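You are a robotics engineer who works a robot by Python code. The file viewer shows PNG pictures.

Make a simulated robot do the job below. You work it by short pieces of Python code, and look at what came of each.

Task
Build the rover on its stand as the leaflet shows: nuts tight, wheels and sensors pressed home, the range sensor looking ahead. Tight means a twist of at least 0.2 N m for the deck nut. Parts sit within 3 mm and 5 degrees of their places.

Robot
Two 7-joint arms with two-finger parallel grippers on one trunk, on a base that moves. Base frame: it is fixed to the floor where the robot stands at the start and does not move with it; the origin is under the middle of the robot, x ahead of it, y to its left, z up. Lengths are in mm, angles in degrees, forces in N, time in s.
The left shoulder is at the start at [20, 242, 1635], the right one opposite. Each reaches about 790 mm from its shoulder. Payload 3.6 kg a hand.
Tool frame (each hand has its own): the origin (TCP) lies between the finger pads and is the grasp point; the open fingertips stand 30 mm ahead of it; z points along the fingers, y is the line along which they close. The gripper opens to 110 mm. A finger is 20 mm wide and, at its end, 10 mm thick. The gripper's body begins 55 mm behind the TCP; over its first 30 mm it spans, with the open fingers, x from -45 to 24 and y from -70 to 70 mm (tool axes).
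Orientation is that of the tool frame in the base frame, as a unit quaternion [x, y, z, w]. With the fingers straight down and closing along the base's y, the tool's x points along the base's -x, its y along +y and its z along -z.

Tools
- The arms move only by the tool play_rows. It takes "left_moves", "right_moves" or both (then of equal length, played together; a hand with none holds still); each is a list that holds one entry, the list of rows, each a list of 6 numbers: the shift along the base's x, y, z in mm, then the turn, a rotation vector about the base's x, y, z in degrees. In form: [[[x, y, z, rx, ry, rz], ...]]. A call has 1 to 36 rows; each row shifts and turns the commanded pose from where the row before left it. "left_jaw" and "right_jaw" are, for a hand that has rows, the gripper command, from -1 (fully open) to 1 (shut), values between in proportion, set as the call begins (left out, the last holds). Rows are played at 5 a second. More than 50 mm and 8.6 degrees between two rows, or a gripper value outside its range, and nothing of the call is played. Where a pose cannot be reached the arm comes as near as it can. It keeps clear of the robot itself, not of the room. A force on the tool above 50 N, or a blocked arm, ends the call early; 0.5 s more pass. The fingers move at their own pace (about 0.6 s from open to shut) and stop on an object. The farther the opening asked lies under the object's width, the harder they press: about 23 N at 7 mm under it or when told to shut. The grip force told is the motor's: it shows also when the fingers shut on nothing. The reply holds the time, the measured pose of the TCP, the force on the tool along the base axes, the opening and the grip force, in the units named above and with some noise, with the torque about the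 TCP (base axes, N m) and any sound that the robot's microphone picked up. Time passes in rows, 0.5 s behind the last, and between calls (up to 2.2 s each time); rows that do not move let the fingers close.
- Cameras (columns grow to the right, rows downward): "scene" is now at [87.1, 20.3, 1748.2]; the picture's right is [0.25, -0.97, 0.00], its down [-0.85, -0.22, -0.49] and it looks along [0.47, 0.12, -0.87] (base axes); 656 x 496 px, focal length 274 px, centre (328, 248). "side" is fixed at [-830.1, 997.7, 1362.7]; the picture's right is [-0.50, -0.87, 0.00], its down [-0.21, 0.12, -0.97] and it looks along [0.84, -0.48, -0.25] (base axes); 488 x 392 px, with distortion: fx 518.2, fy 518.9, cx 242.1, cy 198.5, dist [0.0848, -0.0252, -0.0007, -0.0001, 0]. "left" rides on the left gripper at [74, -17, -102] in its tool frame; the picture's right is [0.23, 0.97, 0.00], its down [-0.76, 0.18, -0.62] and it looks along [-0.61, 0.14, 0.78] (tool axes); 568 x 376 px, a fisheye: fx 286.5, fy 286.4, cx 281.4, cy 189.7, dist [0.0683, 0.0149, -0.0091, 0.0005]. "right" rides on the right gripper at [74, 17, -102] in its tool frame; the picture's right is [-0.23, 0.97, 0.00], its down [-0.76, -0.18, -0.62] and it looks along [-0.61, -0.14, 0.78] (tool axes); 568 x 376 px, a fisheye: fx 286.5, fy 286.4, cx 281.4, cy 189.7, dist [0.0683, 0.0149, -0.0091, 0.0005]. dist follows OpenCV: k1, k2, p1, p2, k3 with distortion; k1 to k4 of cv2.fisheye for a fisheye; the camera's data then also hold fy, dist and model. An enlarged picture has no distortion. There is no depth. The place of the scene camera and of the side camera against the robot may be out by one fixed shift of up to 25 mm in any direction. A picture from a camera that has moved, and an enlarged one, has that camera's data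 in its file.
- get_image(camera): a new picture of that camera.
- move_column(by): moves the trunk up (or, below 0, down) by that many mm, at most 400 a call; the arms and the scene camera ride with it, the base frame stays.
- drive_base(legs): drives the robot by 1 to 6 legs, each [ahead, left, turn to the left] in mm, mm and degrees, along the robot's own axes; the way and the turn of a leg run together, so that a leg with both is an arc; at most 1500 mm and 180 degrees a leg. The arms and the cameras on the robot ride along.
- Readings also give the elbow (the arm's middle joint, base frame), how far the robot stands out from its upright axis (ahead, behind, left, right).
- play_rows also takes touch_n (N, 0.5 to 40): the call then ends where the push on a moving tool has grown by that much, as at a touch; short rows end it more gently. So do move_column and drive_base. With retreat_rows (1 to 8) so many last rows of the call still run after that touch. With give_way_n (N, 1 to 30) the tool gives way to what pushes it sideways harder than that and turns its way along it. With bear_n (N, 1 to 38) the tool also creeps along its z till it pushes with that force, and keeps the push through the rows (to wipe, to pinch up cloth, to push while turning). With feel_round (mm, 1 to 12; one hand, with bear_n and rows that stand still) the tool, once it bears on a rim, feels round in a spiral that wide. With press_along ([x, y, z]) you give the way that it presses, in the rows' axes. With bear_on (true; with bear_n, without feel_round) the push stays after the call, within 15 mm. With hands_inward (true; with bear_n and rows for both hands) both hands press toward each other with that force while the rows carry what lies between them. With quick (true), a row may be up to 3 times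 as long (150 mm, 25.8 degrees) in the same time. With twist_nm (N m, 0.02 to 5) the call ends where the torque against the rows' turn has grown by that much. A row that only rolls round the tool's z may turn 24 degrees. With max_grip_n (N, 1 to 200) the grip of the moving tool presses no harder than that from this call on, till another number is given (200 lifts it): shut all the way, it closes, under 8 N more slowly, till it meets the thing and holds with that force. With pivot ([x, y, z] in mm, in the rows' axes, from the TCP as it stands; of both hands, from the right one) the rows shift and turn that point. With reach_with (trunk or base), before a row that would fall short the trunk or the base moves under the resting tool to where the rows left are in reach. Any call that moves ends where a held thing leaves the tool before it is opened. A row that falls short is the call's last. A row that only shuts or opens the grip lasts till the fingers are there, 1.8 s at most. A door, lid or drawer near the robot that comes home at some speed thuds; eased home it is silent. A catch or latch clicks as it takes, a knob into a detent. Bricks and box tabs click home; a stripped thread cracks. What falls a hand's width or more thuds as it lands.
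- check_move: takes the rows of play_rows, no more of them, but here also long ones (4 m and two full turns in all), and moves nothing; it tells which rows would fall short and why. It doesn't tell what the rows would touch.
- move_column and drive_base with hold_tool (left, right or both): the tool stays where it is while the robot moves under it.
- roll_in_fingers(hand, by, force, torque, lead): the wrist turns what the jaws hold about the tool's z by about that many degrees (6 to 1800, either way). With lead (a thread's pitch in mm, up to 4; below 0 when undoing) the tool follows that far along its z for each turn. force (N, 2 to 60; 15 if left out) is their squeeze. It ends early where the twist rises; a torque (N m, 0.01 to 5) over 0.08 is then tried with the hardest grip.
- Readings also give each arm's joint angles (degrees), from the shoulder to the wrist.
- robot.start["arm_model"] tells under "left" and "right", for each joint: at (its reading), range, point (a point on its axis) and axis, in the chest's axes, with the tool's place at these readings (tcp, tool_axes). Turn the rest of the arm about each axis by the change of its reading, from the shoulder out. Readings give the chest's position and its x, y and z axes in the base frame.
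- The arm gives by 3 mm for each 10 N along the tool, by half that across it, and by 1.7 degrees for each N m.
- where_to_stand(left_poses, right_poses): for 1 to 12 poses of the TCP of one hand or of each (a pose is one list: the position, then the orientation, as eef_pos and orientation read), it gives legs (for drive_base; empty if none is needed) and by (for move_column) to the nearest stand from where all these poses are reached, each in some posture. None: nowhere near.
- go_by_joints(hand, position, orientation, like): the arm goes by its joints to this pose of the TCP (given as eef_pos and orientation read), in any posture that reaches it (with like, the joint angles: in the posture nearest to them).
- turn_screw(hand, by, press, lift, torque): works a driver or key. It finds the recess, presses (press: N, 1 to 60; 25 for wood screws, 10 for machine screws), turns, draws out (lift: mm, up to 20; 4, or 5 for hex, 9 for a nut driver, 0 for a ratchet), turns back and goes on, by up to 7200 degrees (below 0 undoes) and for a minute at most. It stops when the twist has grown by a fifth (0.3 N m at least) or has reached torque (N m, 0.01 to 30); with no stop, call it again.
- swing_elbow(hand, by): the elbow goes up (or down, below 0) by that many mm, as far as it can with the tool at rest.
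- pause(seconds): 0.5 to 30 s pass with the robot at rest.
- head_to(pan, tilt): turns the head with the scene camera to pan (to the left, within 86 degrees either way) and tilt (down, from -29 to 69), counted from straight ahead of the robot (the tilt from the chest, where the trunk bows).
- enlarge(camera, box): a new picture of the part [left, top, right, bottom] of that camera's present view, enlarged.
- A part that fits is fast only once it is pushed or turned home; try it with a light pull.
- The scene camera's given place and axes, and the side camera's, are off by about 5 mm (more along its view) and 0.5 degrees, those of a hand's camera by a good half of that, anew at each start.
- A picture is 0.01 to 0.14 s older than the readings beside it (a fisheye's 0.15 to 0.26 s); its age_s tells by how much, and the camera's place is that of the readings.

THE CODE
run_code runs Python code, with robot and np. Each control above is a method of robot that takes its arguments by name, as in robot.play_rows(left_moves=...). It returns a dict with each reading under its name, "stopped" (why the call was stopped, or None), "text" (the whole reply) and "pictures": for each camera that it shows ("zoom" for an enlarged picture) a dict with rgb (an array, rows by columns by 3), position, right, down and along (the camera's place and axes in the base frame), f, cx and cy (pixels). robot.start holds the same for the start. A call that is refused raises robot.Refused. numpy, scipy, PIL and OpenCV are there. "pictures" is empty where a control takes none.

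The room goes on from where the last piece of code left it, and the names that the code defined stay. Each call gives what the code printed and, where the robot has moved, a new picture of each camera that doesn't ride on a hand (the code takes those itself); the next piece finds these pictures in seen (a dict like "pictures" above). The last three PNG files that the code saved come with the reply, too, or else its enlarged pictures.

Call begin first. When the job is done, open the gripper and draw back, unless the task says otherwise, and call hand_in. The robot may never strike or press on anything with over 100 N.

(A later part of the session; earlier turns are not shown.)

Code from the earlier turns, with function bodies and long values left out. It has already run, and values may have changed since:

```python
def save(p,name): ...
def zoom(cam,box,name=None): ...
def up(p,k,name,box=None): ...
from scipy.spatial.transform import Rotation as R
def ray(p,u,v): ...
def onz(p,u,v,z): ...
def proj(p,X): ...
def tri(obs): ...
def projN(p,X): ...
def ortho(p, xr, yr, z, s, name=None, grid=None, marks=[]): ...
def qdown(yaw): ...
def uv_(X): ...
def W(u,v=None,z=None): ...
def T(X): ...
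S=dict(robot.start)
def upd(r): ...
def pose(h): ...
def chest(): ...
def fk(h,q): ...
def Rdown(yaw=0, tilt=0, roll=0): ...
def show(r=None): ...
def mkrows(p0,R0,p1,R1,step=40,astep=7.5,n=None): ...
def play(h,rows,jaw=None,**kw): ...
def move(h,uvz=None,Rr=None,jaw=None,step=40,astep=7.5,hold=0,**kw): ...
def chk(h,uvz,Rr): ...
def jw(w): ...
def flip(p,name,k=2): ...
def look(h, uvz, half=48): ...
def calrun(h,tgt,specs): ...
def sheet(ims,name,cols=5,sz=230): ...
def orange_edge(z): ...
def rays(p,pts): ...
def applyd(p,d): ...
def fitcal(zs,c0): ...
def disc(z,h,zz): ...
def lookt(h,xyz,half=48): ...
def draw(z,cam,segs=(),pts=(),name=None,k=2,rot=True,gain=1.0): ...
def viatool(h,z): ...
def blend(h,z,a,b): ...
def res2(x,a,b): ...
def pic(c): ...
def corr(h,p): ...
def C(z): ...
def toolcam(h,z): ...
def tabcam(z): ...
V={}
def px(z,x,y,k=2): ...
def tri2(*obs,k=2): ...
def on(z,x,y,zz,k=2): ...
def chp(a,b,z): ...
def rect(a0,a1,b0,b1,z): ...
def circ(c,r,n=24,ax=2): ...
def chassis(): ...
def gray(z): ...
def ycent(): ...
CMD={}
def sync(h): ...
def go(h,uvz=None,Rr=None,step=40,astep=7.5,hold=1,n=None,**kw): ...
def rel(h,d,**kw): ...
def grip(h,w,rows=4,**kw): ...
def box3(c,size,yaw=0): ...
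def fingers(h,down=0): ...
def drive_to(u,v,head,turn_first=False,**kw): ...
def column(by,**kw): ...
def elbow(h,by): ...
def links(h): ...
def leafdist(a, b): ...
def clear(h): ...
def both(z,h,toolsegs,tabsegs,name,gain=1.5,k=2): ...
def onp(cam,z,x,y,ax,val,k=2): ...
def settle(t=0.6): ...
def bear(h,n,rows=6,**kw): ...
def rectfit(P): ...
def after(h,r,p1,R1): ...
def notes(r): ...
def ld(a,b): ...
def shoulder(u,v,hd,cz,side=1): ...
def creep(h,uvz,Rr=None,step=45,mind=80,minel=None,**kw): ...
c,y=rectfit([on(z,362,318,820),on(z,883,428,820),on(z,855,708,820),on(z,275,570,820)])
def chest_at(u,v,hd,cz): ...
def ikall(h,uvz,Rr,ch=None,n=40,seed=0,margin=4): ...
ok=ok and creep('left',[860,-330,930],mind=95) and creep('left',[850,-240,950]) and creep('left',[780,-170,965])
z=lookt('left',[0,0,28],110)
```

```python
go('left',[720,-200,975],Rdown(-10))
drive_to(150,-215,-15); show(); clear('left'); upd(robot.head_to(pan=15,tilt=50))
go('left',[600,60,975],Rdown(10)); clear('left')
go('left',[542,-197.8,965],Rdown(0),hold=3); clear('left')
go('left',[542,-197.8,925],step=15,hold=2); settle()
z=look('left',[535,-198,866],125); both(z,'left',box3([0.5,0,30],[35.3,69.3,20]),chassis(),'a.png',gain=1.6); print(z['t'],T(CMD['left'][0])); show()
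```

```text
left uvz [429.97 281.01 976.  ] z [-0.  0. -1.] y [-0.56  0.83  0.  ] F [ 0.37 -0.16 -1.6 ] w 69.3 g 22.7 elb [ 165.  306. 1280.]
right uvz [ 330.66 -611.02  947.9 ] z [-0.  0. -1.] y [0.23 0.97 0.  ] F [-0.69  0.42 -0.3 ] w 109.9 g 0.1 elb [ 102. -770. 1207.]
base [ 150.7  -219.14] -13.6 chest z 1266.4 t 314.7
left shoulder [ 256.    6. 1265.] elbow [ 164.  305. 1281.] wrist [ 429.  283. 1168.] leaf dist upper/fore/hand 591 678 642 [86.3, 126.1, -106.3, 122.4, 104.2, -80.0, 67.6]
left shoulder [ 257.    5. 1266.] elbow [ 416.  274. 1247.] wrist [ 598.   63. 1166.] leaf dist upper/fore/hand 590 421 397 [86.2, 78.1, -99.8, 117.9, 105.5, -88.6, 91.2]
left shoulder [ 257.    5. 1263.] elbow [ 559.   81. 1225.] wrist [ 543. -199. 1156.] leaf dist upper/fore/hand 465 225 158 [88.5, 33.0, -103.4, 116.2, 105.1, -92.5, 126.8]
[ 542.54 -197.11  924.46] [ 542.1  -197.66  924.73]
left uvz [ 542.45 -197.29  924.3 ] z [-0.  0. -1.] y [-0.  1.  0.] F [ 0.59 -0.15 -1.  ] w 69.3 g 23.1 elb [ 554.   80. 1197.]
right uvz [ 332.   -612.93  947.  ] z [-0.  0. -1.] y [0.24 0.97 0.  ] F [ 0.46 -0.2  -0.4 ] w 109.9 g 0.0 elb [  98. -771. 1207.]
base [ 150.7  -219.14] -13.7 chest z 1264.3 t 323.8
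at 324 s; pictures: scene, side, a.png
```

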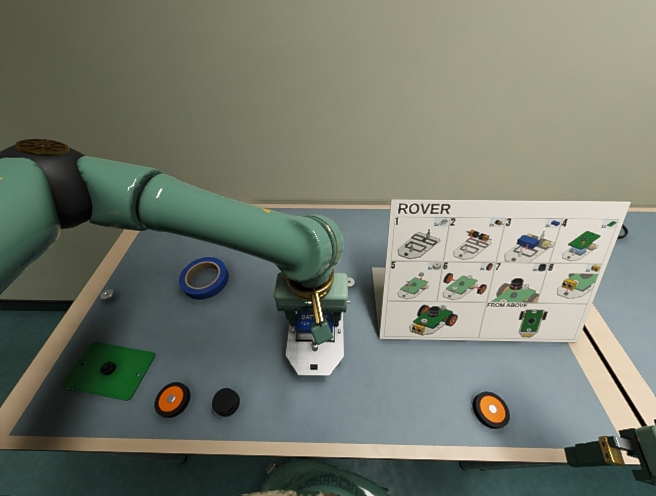

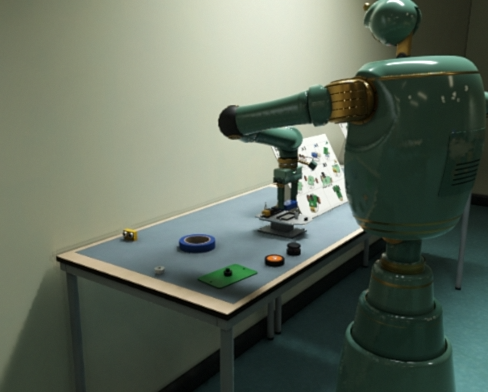

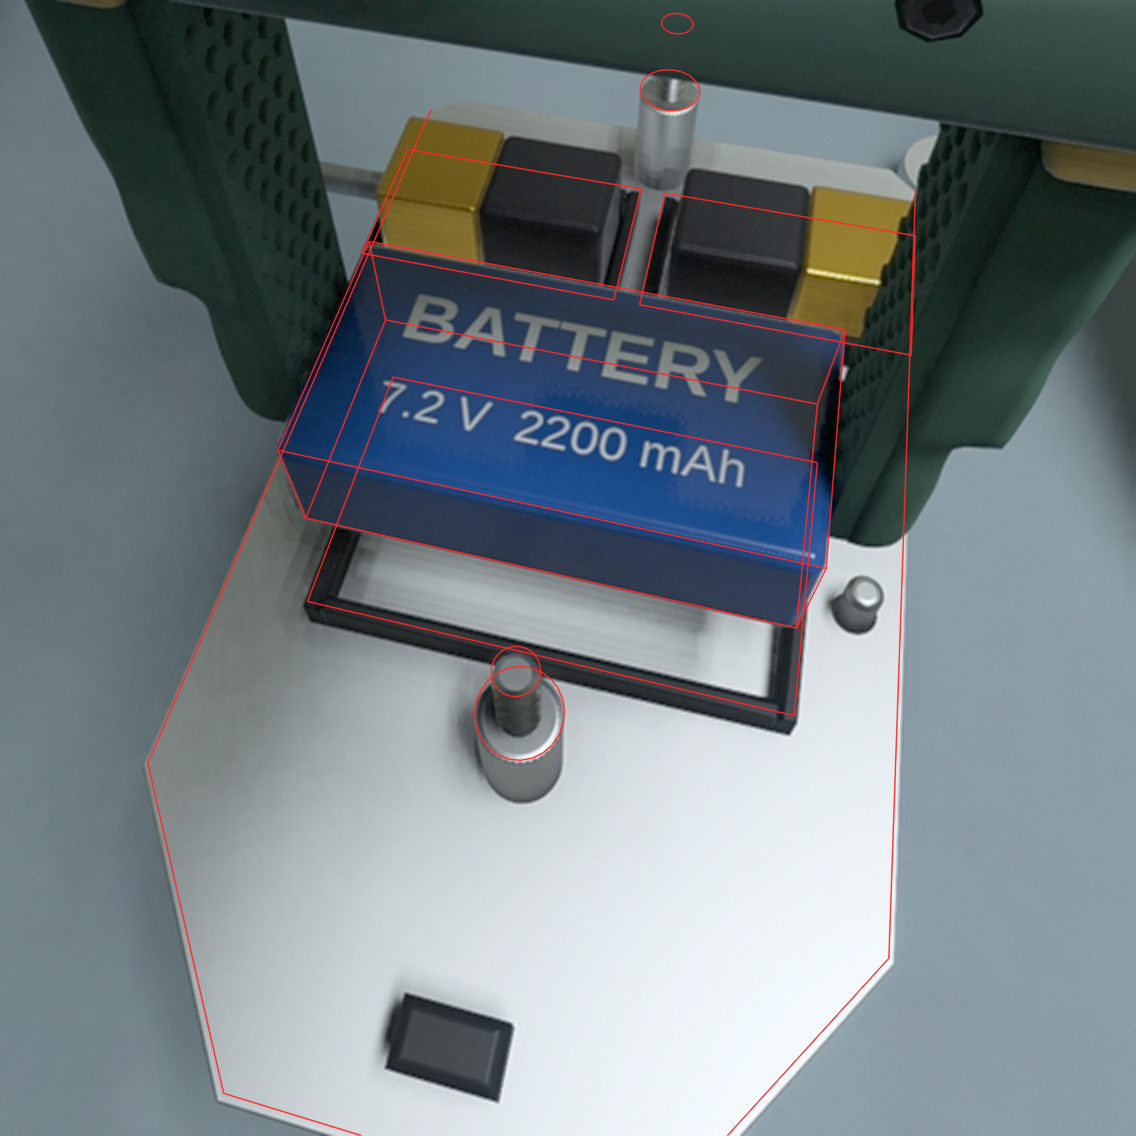

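```python
go('left',[541.7,-197.8,905],step=10,hold=2); settle(); print(T(pose('left')[0]))
r=go('left',[541.7,-197.8,888],n=12,touch_n=5); notes(r); settle(); show()
z=look('left',[535,-198,866],125); both(z,'left',box3([0.5,0,30],[35.3,69.3,20]),chassis(),'a.png',gain=1.6);
```

```text
[ 542.23 -196.32  905.7 ]
STOPPED: stopped in row 7 (left hand): the force on the tool changed by as much as was asked; the commanded pose now lies on the row's line, as far along as the tool got
left uvz [ 540.85 -197.45  901.6 ] z [-0.  0. -1.] y [-0.  1.  0.] F [ 0.9  -2.15  2.6 ] w 69.3 g 22.7 elb [ 550.   77. 1184.]
right uvz [ 332.01 -613.15  946.9 ] z [-0.  0. -1.] y [0.24 0.97 0.  ] F [-0.26  0.88 -0.6 ] w 109.9 g 0.1 elb [  98. -771. 1207.]
base [ 150.7  -219.14] -13.7 chest z 1264.3 t 328.4
at 328 s; pictures: scene, side, a.png
```

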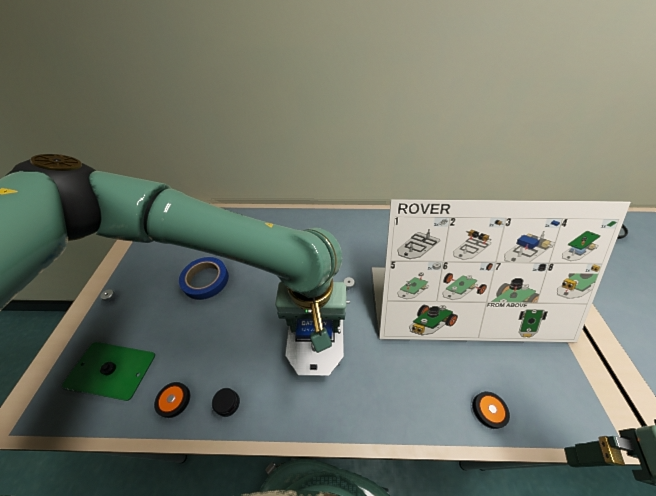

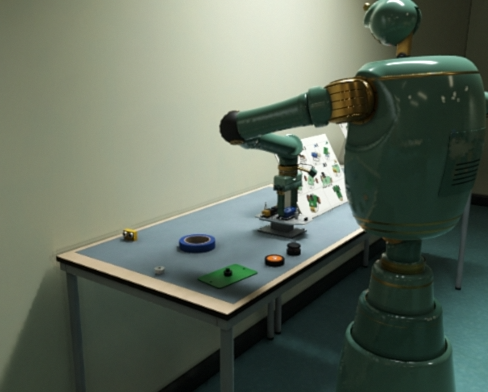

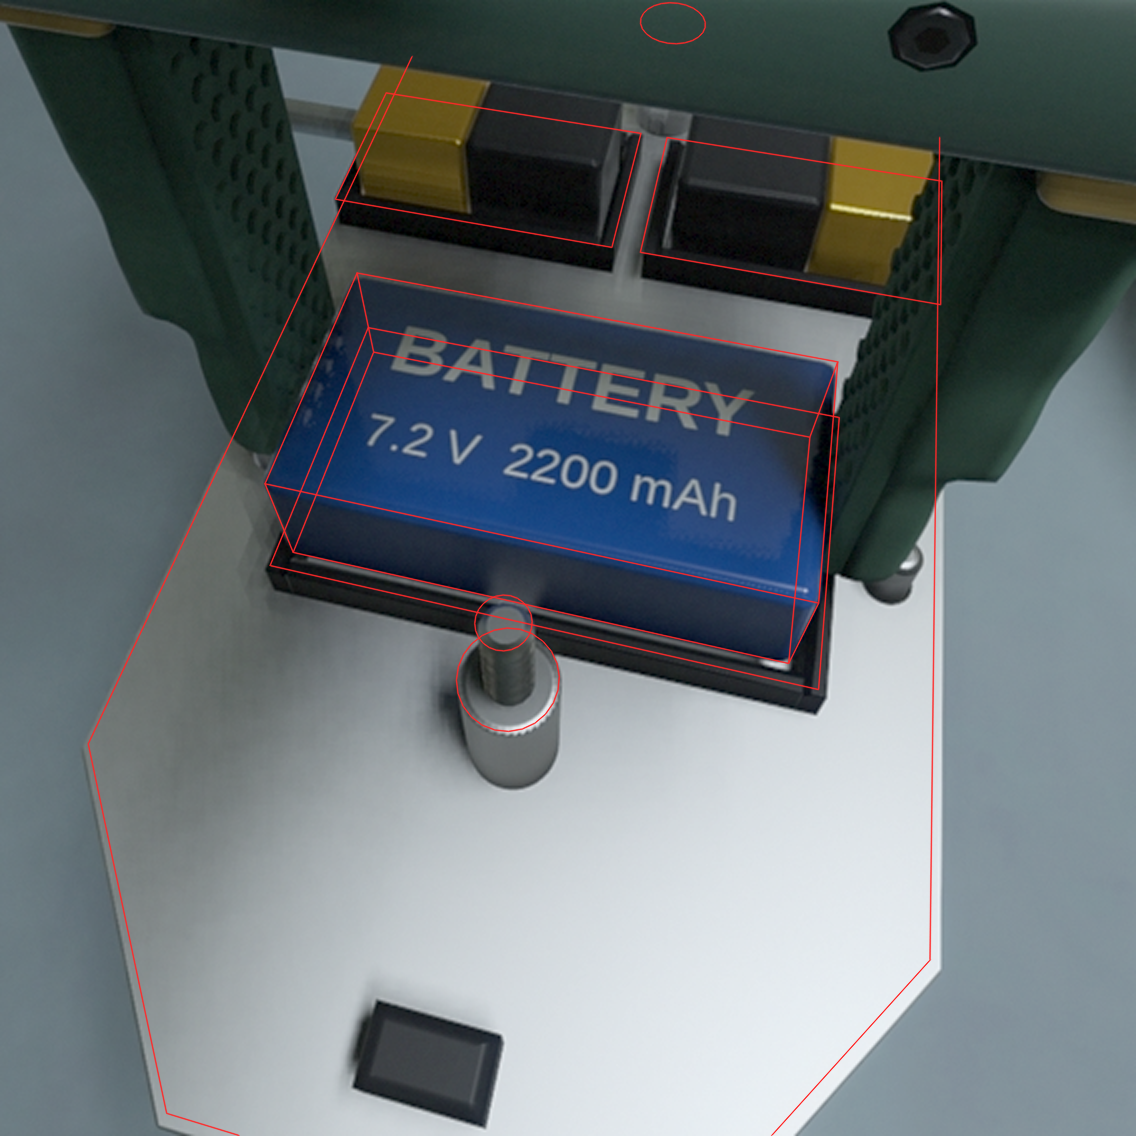

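```python
r=play('left',[list(W(0,-0.4,0))+[0,0,0]]*2+[[0]*6]*8,bear_n=7); notes(r); sync('left'); show()
z=look('left',[535,-198,866],125); both(z,'left',box3([0.5,0,30],[35.3,69.3,20]),chassis(),'a.png',gain=1.6);
```

```text
left uvz [ 542.32 -197.34  894.7 ] z [ 0. -0. -1.] y [-0.  1. -0.] F [ 0.38 -2.58  6.  ] w 69.3 g 22.4 elb [ 551.   76. 1179.]
right uvz [ 331.83 -613.07  947.  ] z [-0.  0. -1.] y [0.24 0.97 0.  ] F [ 0.32 -0.25 -1.4 ] w 109.9 g 0.1 elb [  98. -771. 1207.]
base [ 150.7  -219.14] -13.7 chest z 1264.4 t 330.5
at 331 s; pictures: scene, side, a.png
```

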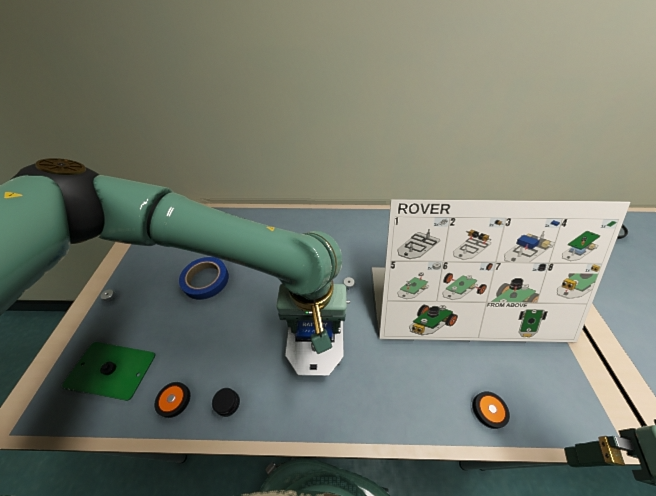

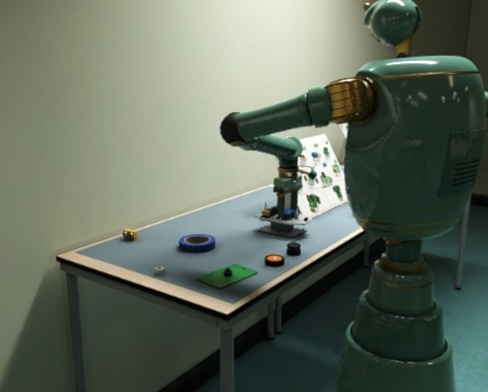

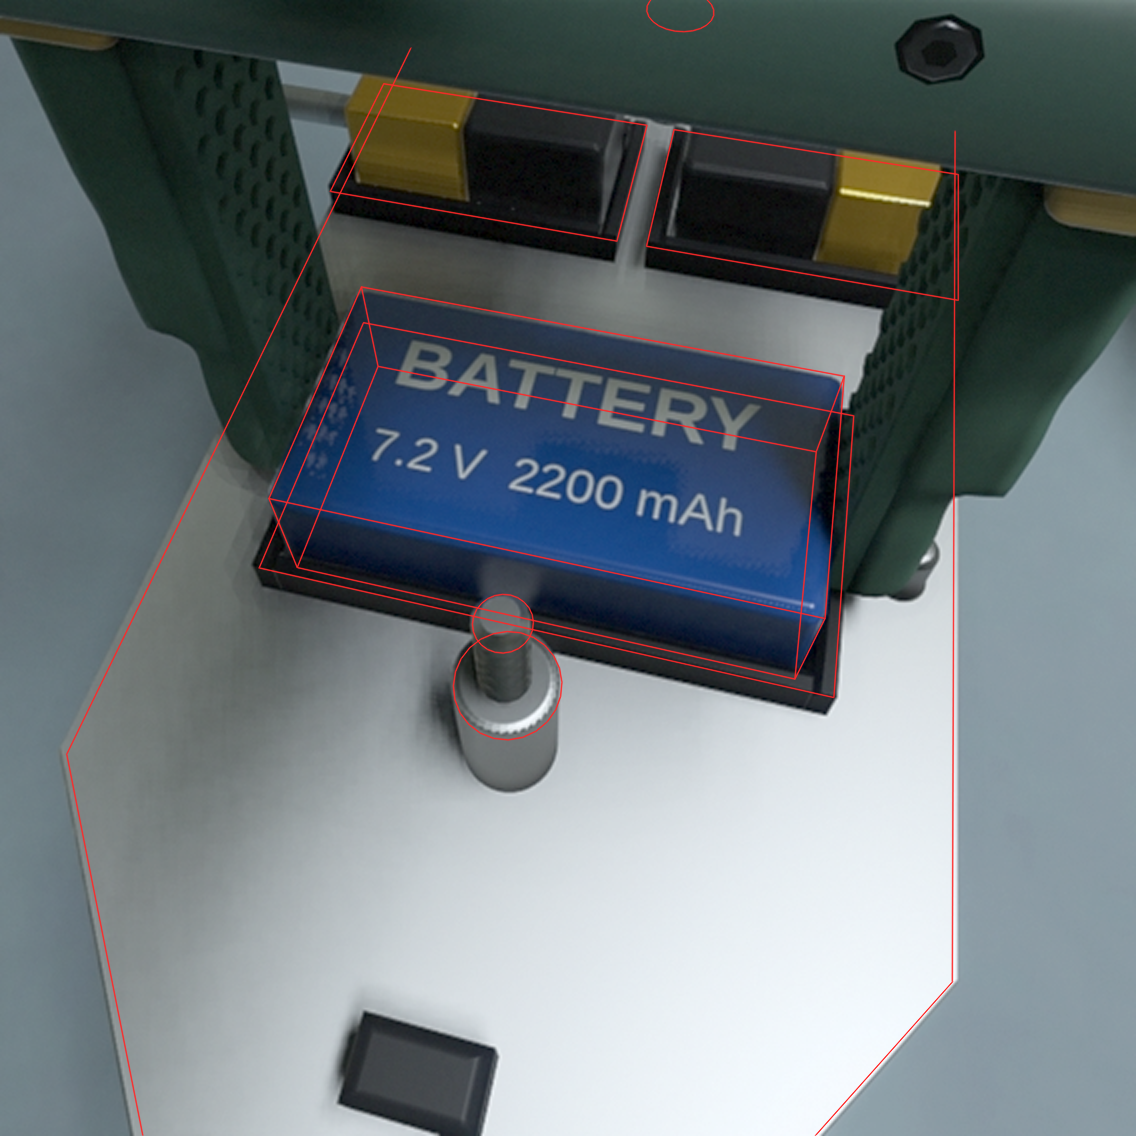

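```python
rel('left',[0,0,2]); grip('left',80); rel('left',[0,0,12],step=6); go('left',[530,-190,955],jaw=-1); settle()
z=look('left',[560,-198,866],125); draw(z,tabcam(z),box3(chp(-28.2,0,865),[35.3,69.3,20]),name='a.png',gain=1.5)
go('left',[520,0,965],Rdown(-30)); go('left',[490,215,940],Rdown(0),hold=3); settle(); clear('left')
z=look('left',[478,215,805],115); V['d1']=z; flip(z,'b.png')
go('left',[478,225,930],Rdown(-90),hold=3); settle(); clear('left')
z=look('left',[478,215,805],115); V['d2']=z; flip(z,'c.png')
```

```text
left width 79.9 grip 0.0 F [0.55 0.74 0.  ]
left off by 5.4 mm 0.2 deg [ 541.01 -197.09  903.5 ]
left shoulder [ 257.    4. 1262.] elbow [ 260.  317. 1273.] wrist [ 490.  214. 1132.] leaf dist upper/fore/hand 588 587 562 [80.2, 108.6, -106.3, 122.7, 97.0, -73.2, 50.9]
left shoulder [ 258.    5. 1258.] elbow [ 248.  318. 1270.] wrist [ 479.  226. 1121.] leaf dist upper/fore/hand 586 600 570 [80.8, 110.6, -108.8, 122.2, 95.7, -70.9, -42.1]
at 345 s; pictures: scene, side, a.png, b.png, c.png
```

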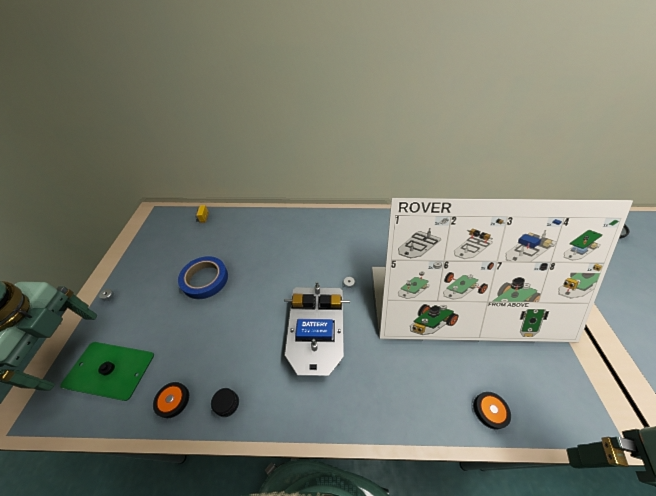

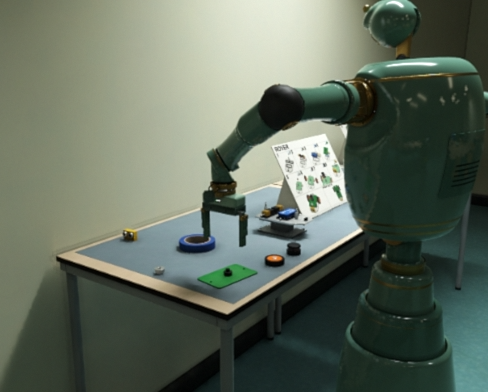

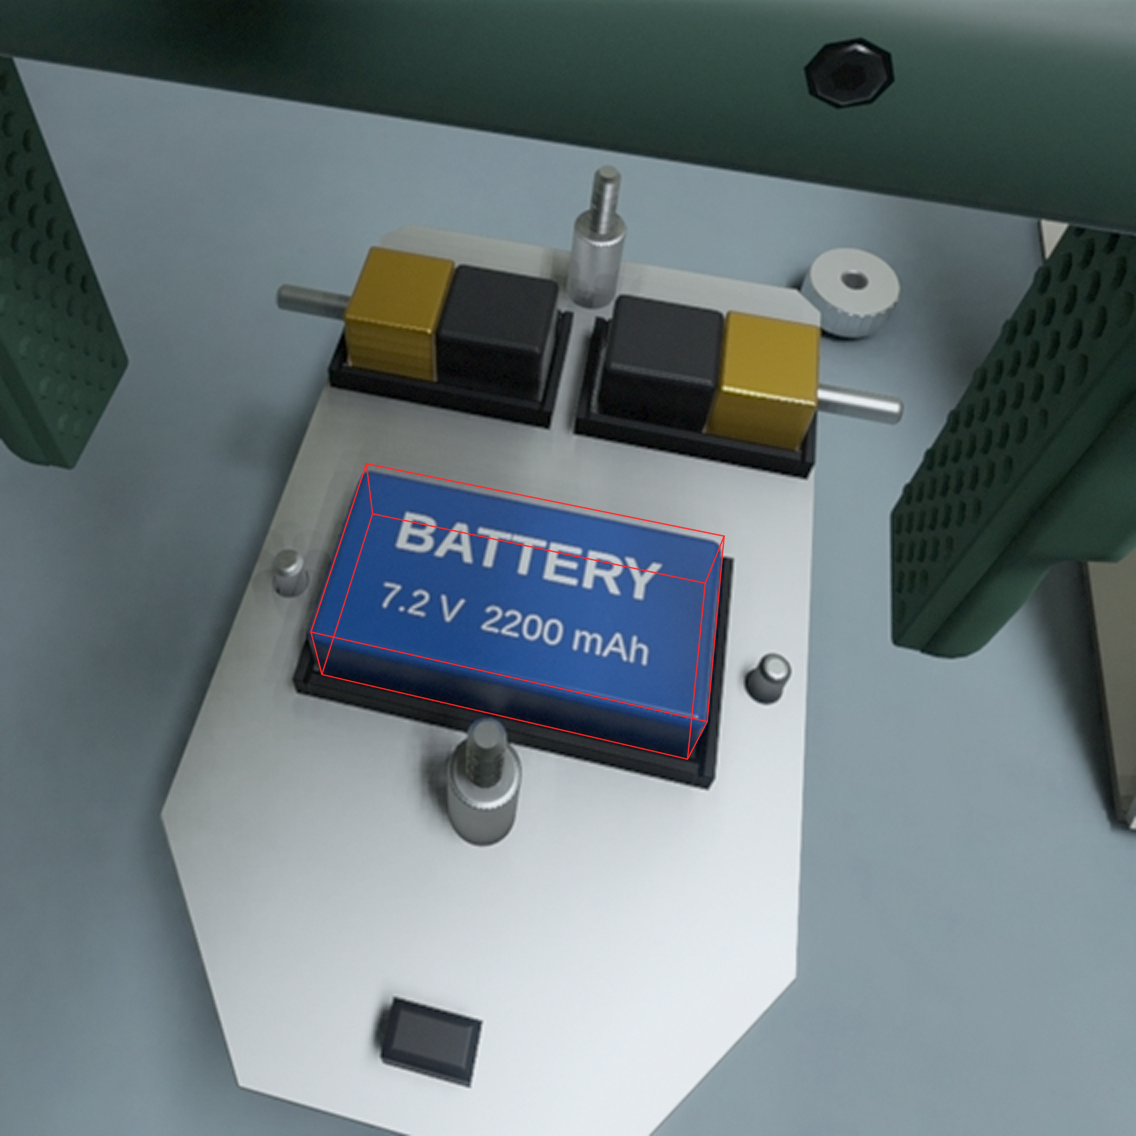

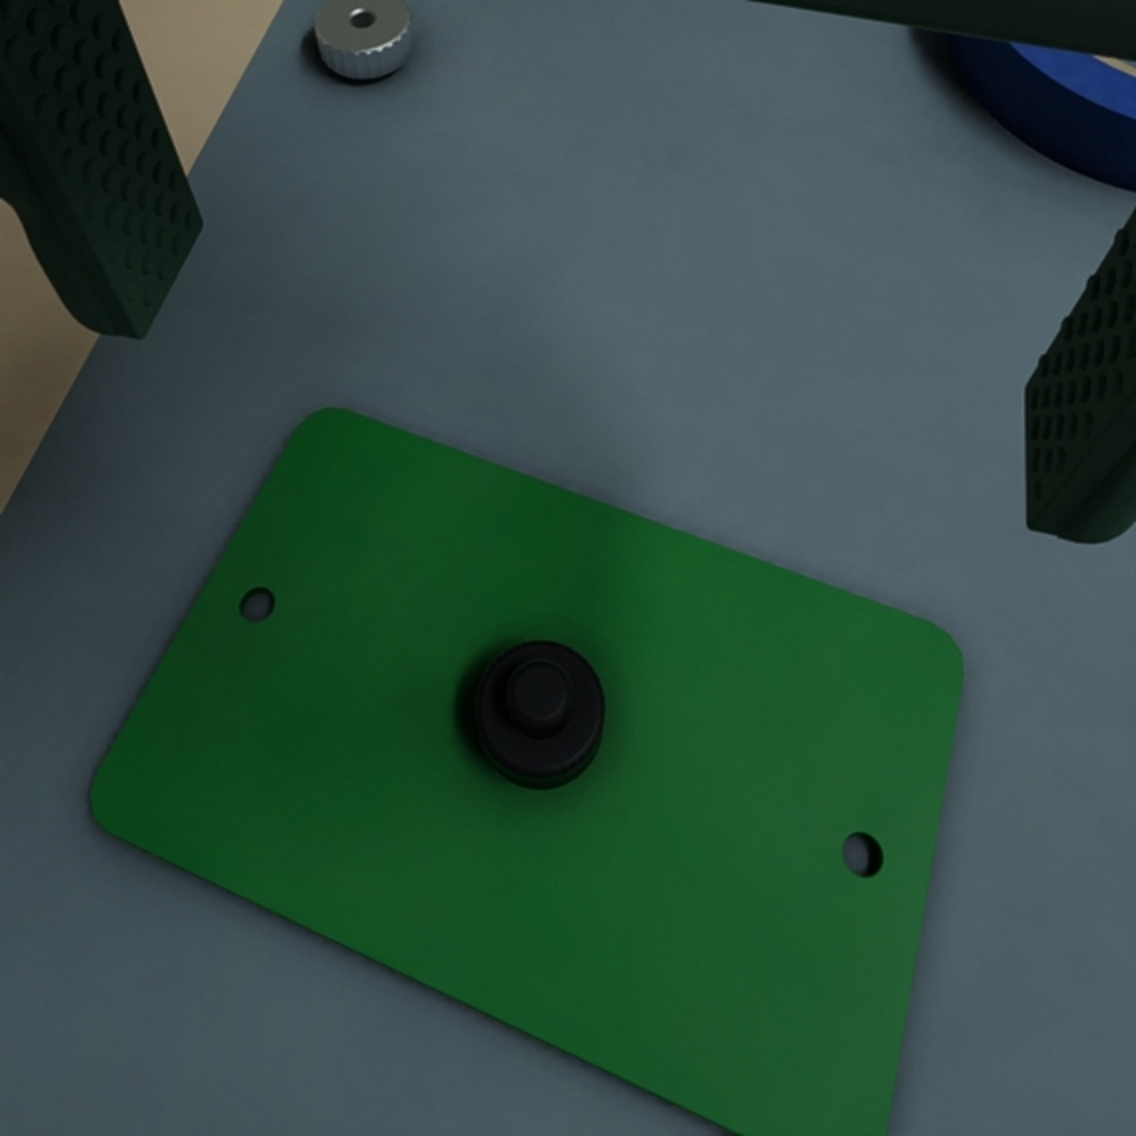

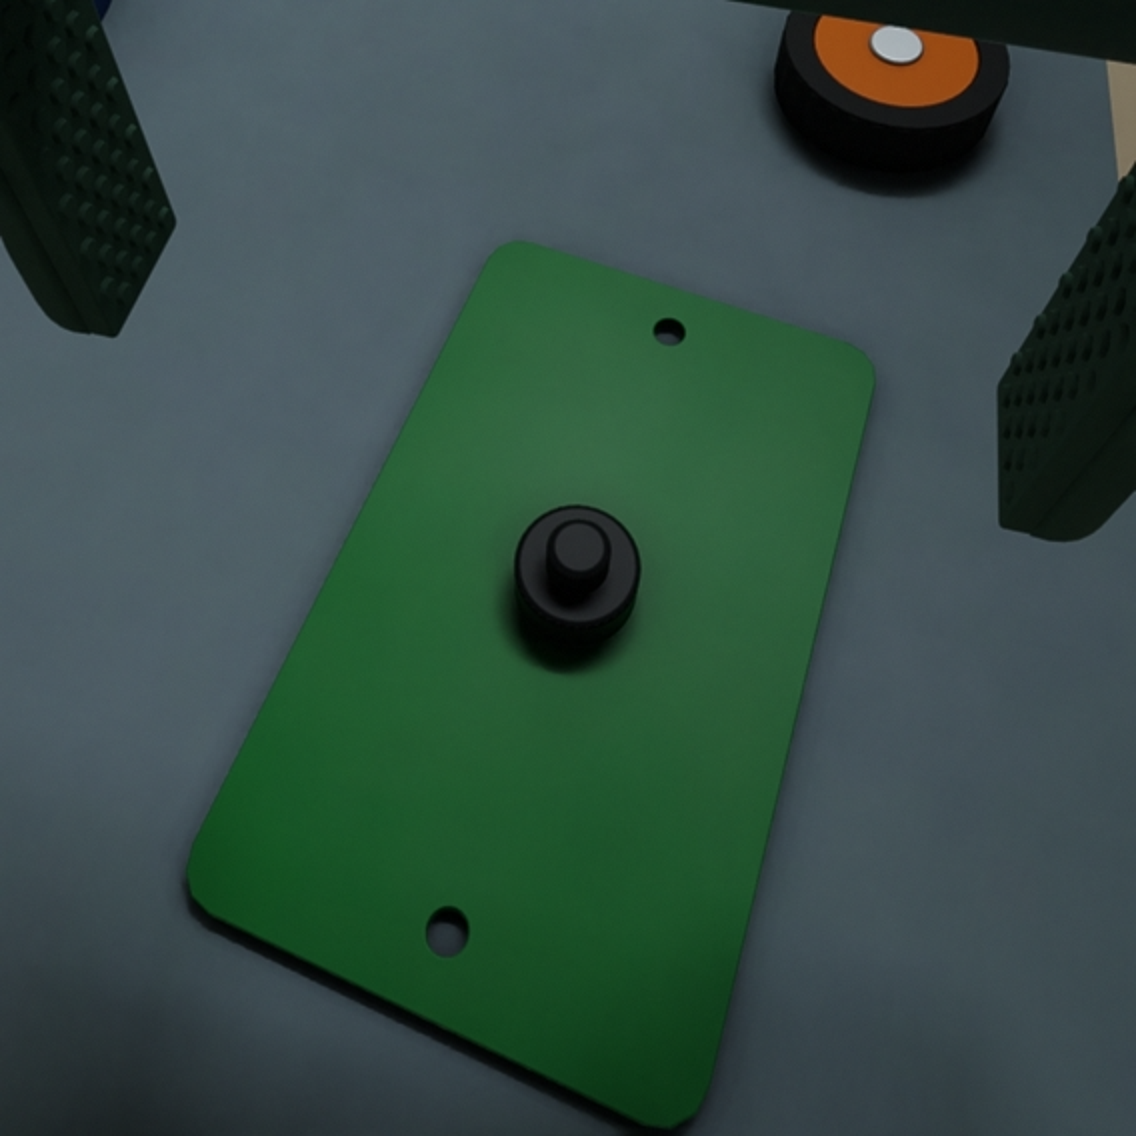

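```python
d1,d2=V['d1'],V['d2']
h1=tri2((d1,257.5,604.5),(d2,447.5,931.5)); h2=tri2((d1,862.5,854),(d2,669.5,332)); pt=tri2((d1,539,690),(d2,579,546)); bs=tri2((d1,540,706),(d2,578,567))
print(h1,h2,pt,bs,np.linalg.norm(h1[0]-h2[0]),(h1[0]+h2[0])/2)
print('nutA',on(d1,363,18,812))
def orth(z,c,half,zz,s,name=None,grid=10,gain=1.8):
    q=tabcam(z); q['rgb']=np.clip(255*(np.asarray(z['rgb'])/255.)**(1/gain),0,255)
    return ortho(q,(c[0]-half[0],c[0]+half[0]),(c[1]-half[1],c[1]+half[1]),zz,s,name,grid)
orth(d2,(h1[0]+h2[0])/2,(62,85),803.5,6.5,'a.png');
```

```text
(array([482.8 , 278.86, 805.23]), [0.61, 0.61]) (array([465.37, 157.46, 805.44]), [0.5, 0.5]) (array([474.06, 218.34, 825.82]), [0.56, 0.56]) (array([473.99, 218.33, 815.78]), [0.47, 0.47]) 122.64220338070486 [474.09 218.16 805.34]
nutA [641.53 310.46 812.  ]
at 345 s; pictures: a.png
```

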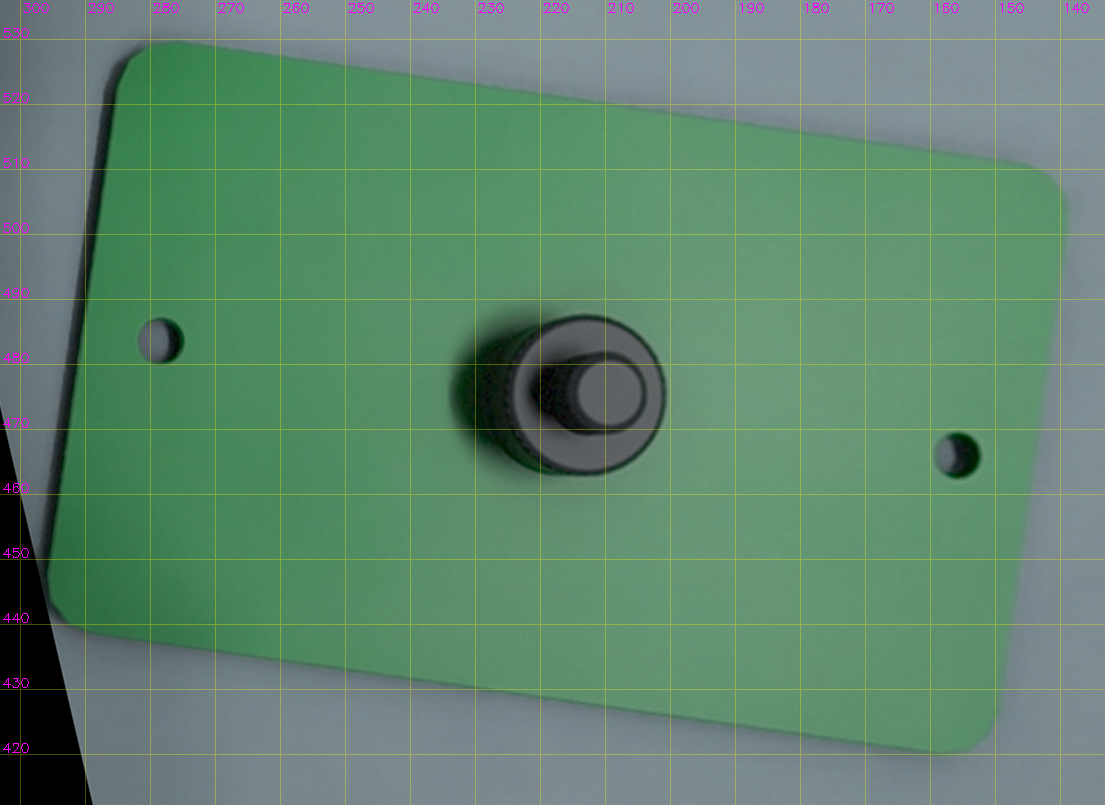

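```python
dc=np.array([474.3,217.8]); dy=-8.15
go('left',[dc[0],dc[1],870],Rdown(dy),jaw=jw(44),hold=3); settle(); clear('left')
z=look('left',[dc[0],dc[1],810],150); V['d3']=z
def deck(c,yaw,zt):
    Rz=R.from_euler('z',yaw,degrees=True); P=lambda x,y,z=0: np.array([c[0],c[1],zt])+Rz.apply([x,y,z])
    return [[P(-46,-73.5),P(46,-73.5),P(46,73.5),P(-46,73.5),P(-46,-73.5)],circ(P(0,61.9),3.5),circ(P(0,-61.9),3.5)]
draw(z,tabcam(z),deck(dc,dy,804)+[circ([*dc,814],11.5),circ([*dc,824],5.5)]+fingers('left',34),name='a.png',gain=1.7);
```

```text
left shoulder [ 258.    4. 1256.] elbow [ 291.  316. 1262.] wrist [ 473.  217. 1060.] leaf dist upper/fore/hand 585 583 559 [71.7, 102.6, -113.0, 117.8, 84.4, -55.6, 42.4]
at 349 s; pictures: scene, side, a.png
```

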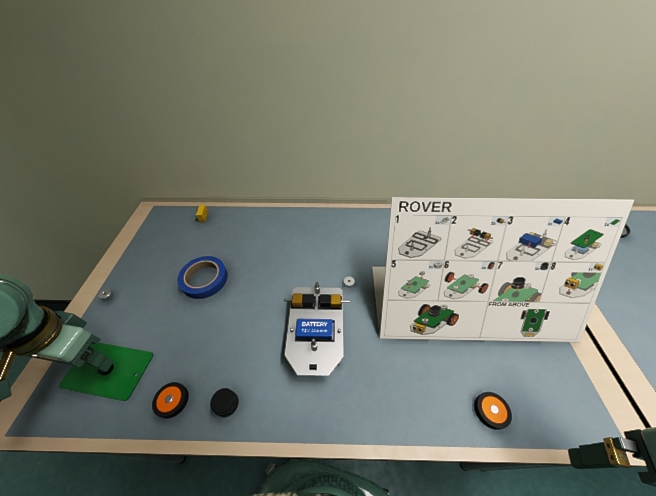

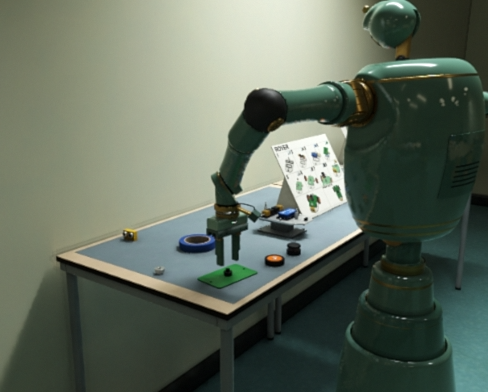

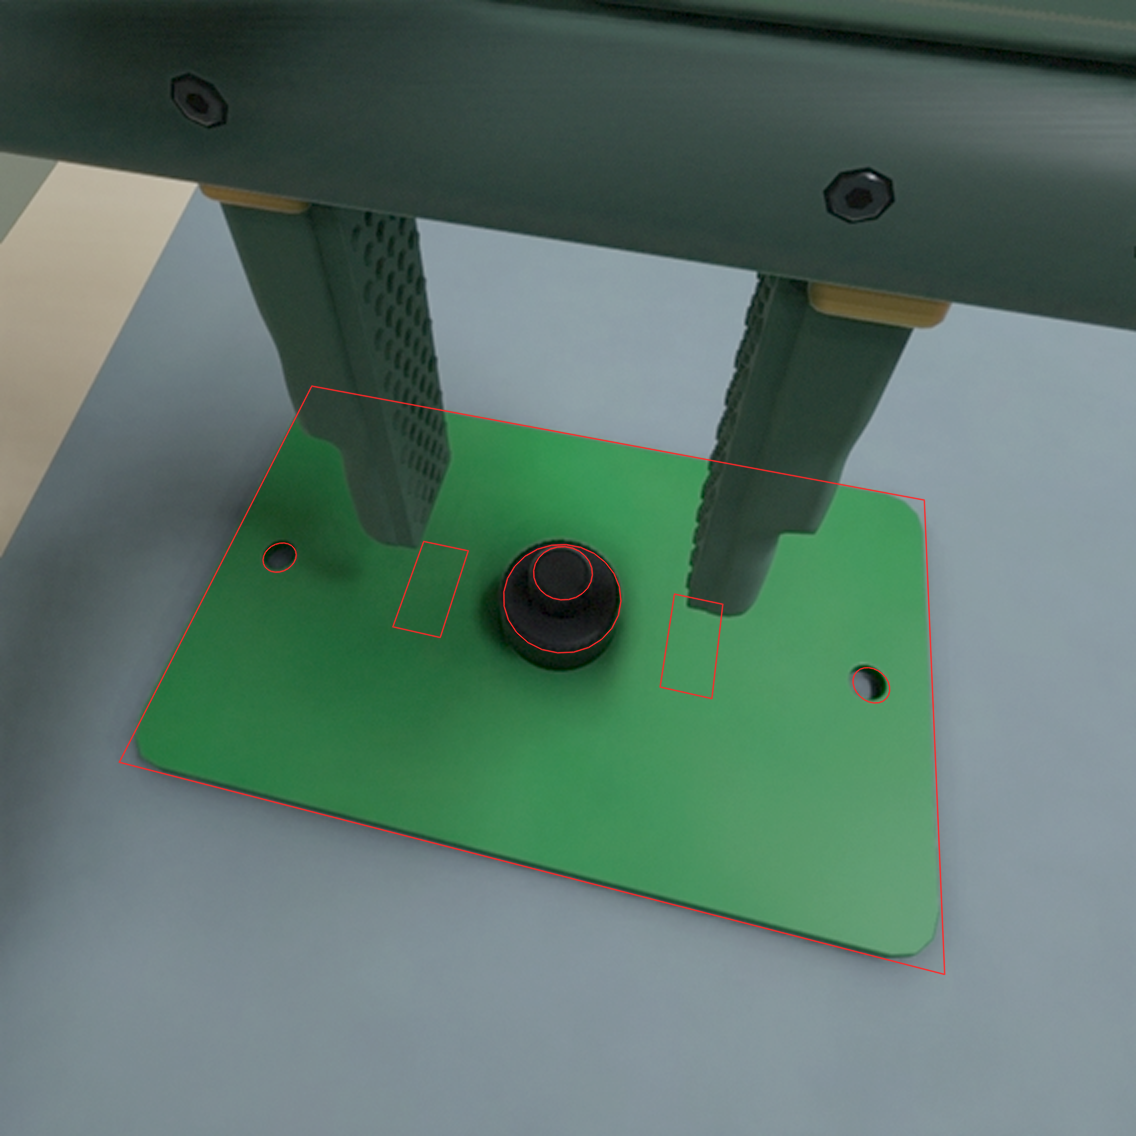

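```python
go('left',[dc[0]+.3,dc[1]+.2,835.8],step=10,touch_n=4); settle(); print(T(pose('left')[0]),S['left_contact_force'])
grip('left',None,rows=7,max_grip_n=35); print(T(pose('left')[0]))
rel('left',[0,0,20],step=7); rel('left',[0,0,70],step=20,hold=3); settle(); print(S['left_contact_force'],S['left_grip_width'])
za=lookt('left',[0,61.9,31.8],32); zb=lookt('left',[0,-61.9,31.8],32); zc=lookt('left',[0,0,31.8],170)
tdeck=lambda x,y,yaw,z: deck([x,y],yaw,z)
ims=[draw(z,toolcam('left',z),tdeck(0,0,0,31.8),k=1,gain=1.6) for z in(za,zb)]; sheet(ims,'a.png',2,568)
draw(zc,toolcam('left',zc),tdeck(0,0,0,31.8),name='b.png',gain=1.6);
```

```text
[475.78 219.67 835.6 ] [0.7, 0.0, 0.6]
left width 23.2 grip 23.3 F [ 0.05 -0.13  1.4 ]
[477.23 219.25 836.3 ]
[-1.0, -1.1, -0.9] 23.2
at 356 s; pictures: scene, side, a.png, b.png
```

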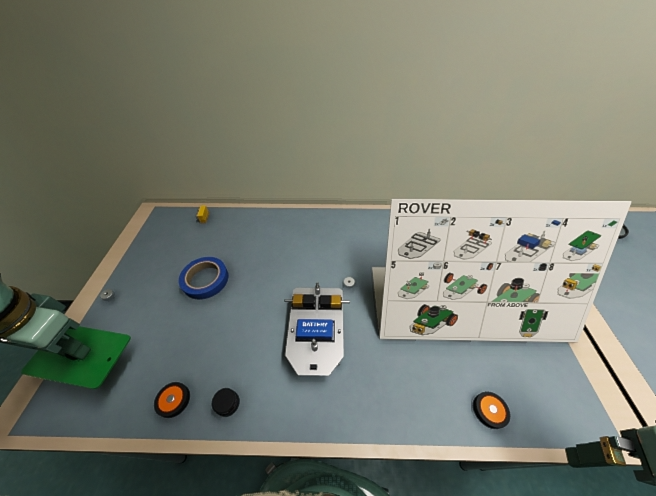

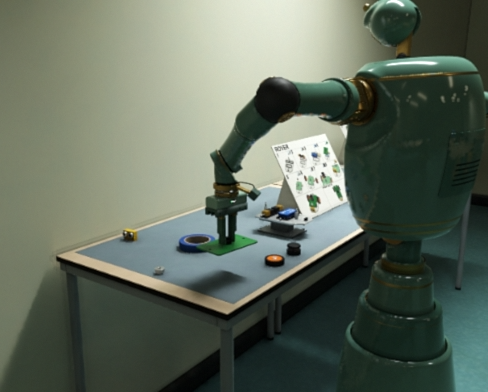

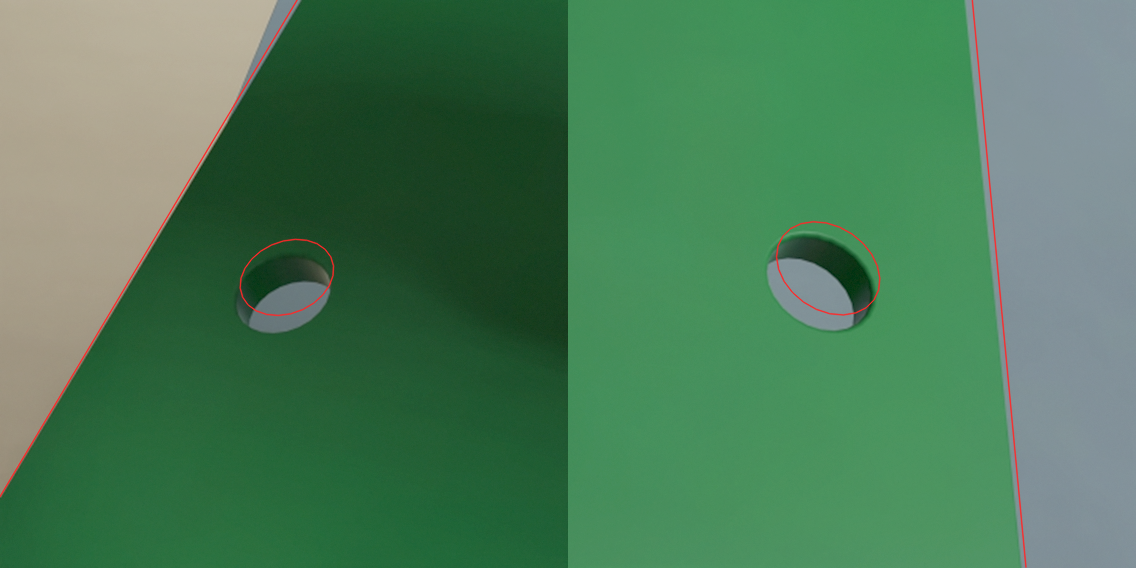

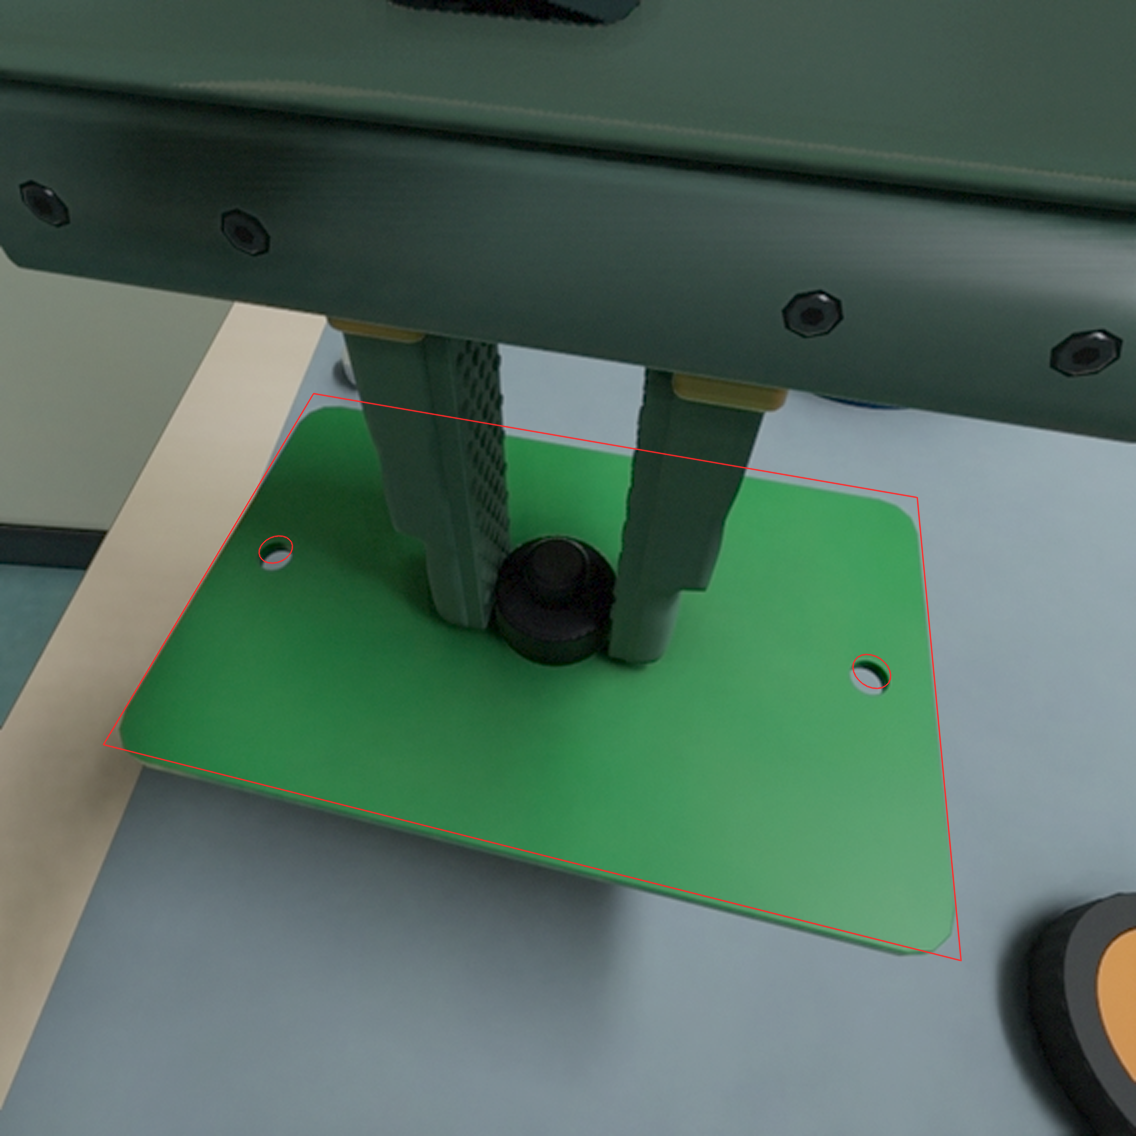

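```python
for zz in(31.8,32.5,33):
    A=onp(toolcam('left',za),za,283,293.5,2,zz,k=1); B=onp(toolcam('left',zb),zb,253,282,2,zz,k=1); print(A,B,np.linalg.norm(A-B))
A=onp(toolcam('left',za),za,283,293.5,2,32.3,k=1); B=onp(toolcam('left',zb),zb,253,282,2,32.3,k=1)
DM=(A+B)/2; dyaw=np.degrees(np.arctan2((A-B)[0],(A-B)[1])); print(DM,dyaw)
Rr=Rdown(-90-dyaw); print(T(Rr.apply(A-B)))
tgt=chp(0,0,0)-T(Rr.apply(DM)); print(tgt)
go('left',[540,100,975],Rdown(-45),step=30,astep=6); go('left',[tgt[0],tgt[1],975],Rr,step=30,astep=6,hold=3); settle(); clear('left')
go('left',[tgt[0],tgt[1],942],Rr,step=12,hold=3); settle()
z=lookt('left',[0,0,45],185); both(z,'left',deck(DM,-dyaw,32.3),chassis()+[rect(-102.5,-91.5,-7.5,7.5,865.4)],'a.png',gain=1.5); print(z['t'],T(CMD['left'][0])); show()
```

```text
[ 1.51 61.47 31.8 ] [  1.25 -61.42  31.8 ] 122.88838175913266
[ 1.12 61.87 32.5 ] [  0.87 -61.66  32.5 ] 123.52298045811602
[ 0.85 62.15 33.  ] [  0.6  -61.83  33.  ] 123.97626524310417
[ 1.11  0.08 32.3 ] 0.11853353639013423
[123.34   0.     0.  ]
[ 569.52 -198.81   32.3 ]
left shoulder [ 258.    5. 1262.] elbow [ 553.   91. 1199.] wrist [ 570. -196. 1164.] leaf dist upper/fore/hand 467 213 152 [81.9, 34.7, -93.0, 112.1, 107.6, -101.7, 33.5]
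[ 568.48 -199.11  942.27] [ 569.3  -198.88  942.06]
left uvz [ 568.86 -199.2   942.3 ] z [-0. -0. -1.] y [ 1. -0. -0.] F [ 0.48  0.33 -0.2 ] w 23.2 g 23.5 elb [ 547.   87. 1178.]
right uvz [ 332.   -612.93  947.  ] z [-0.  0. -1.] y [0.24 0.97 0.  ] F [ 0.89  0.04 -0.2 ] w 109.9 g 0.1 elb [ 100. -770. 1208.]
base [ 150.7  -219.14] -13.7 chest z 1263.6 t 364.7
at 365 s; pictures: scene, side, a.png
```

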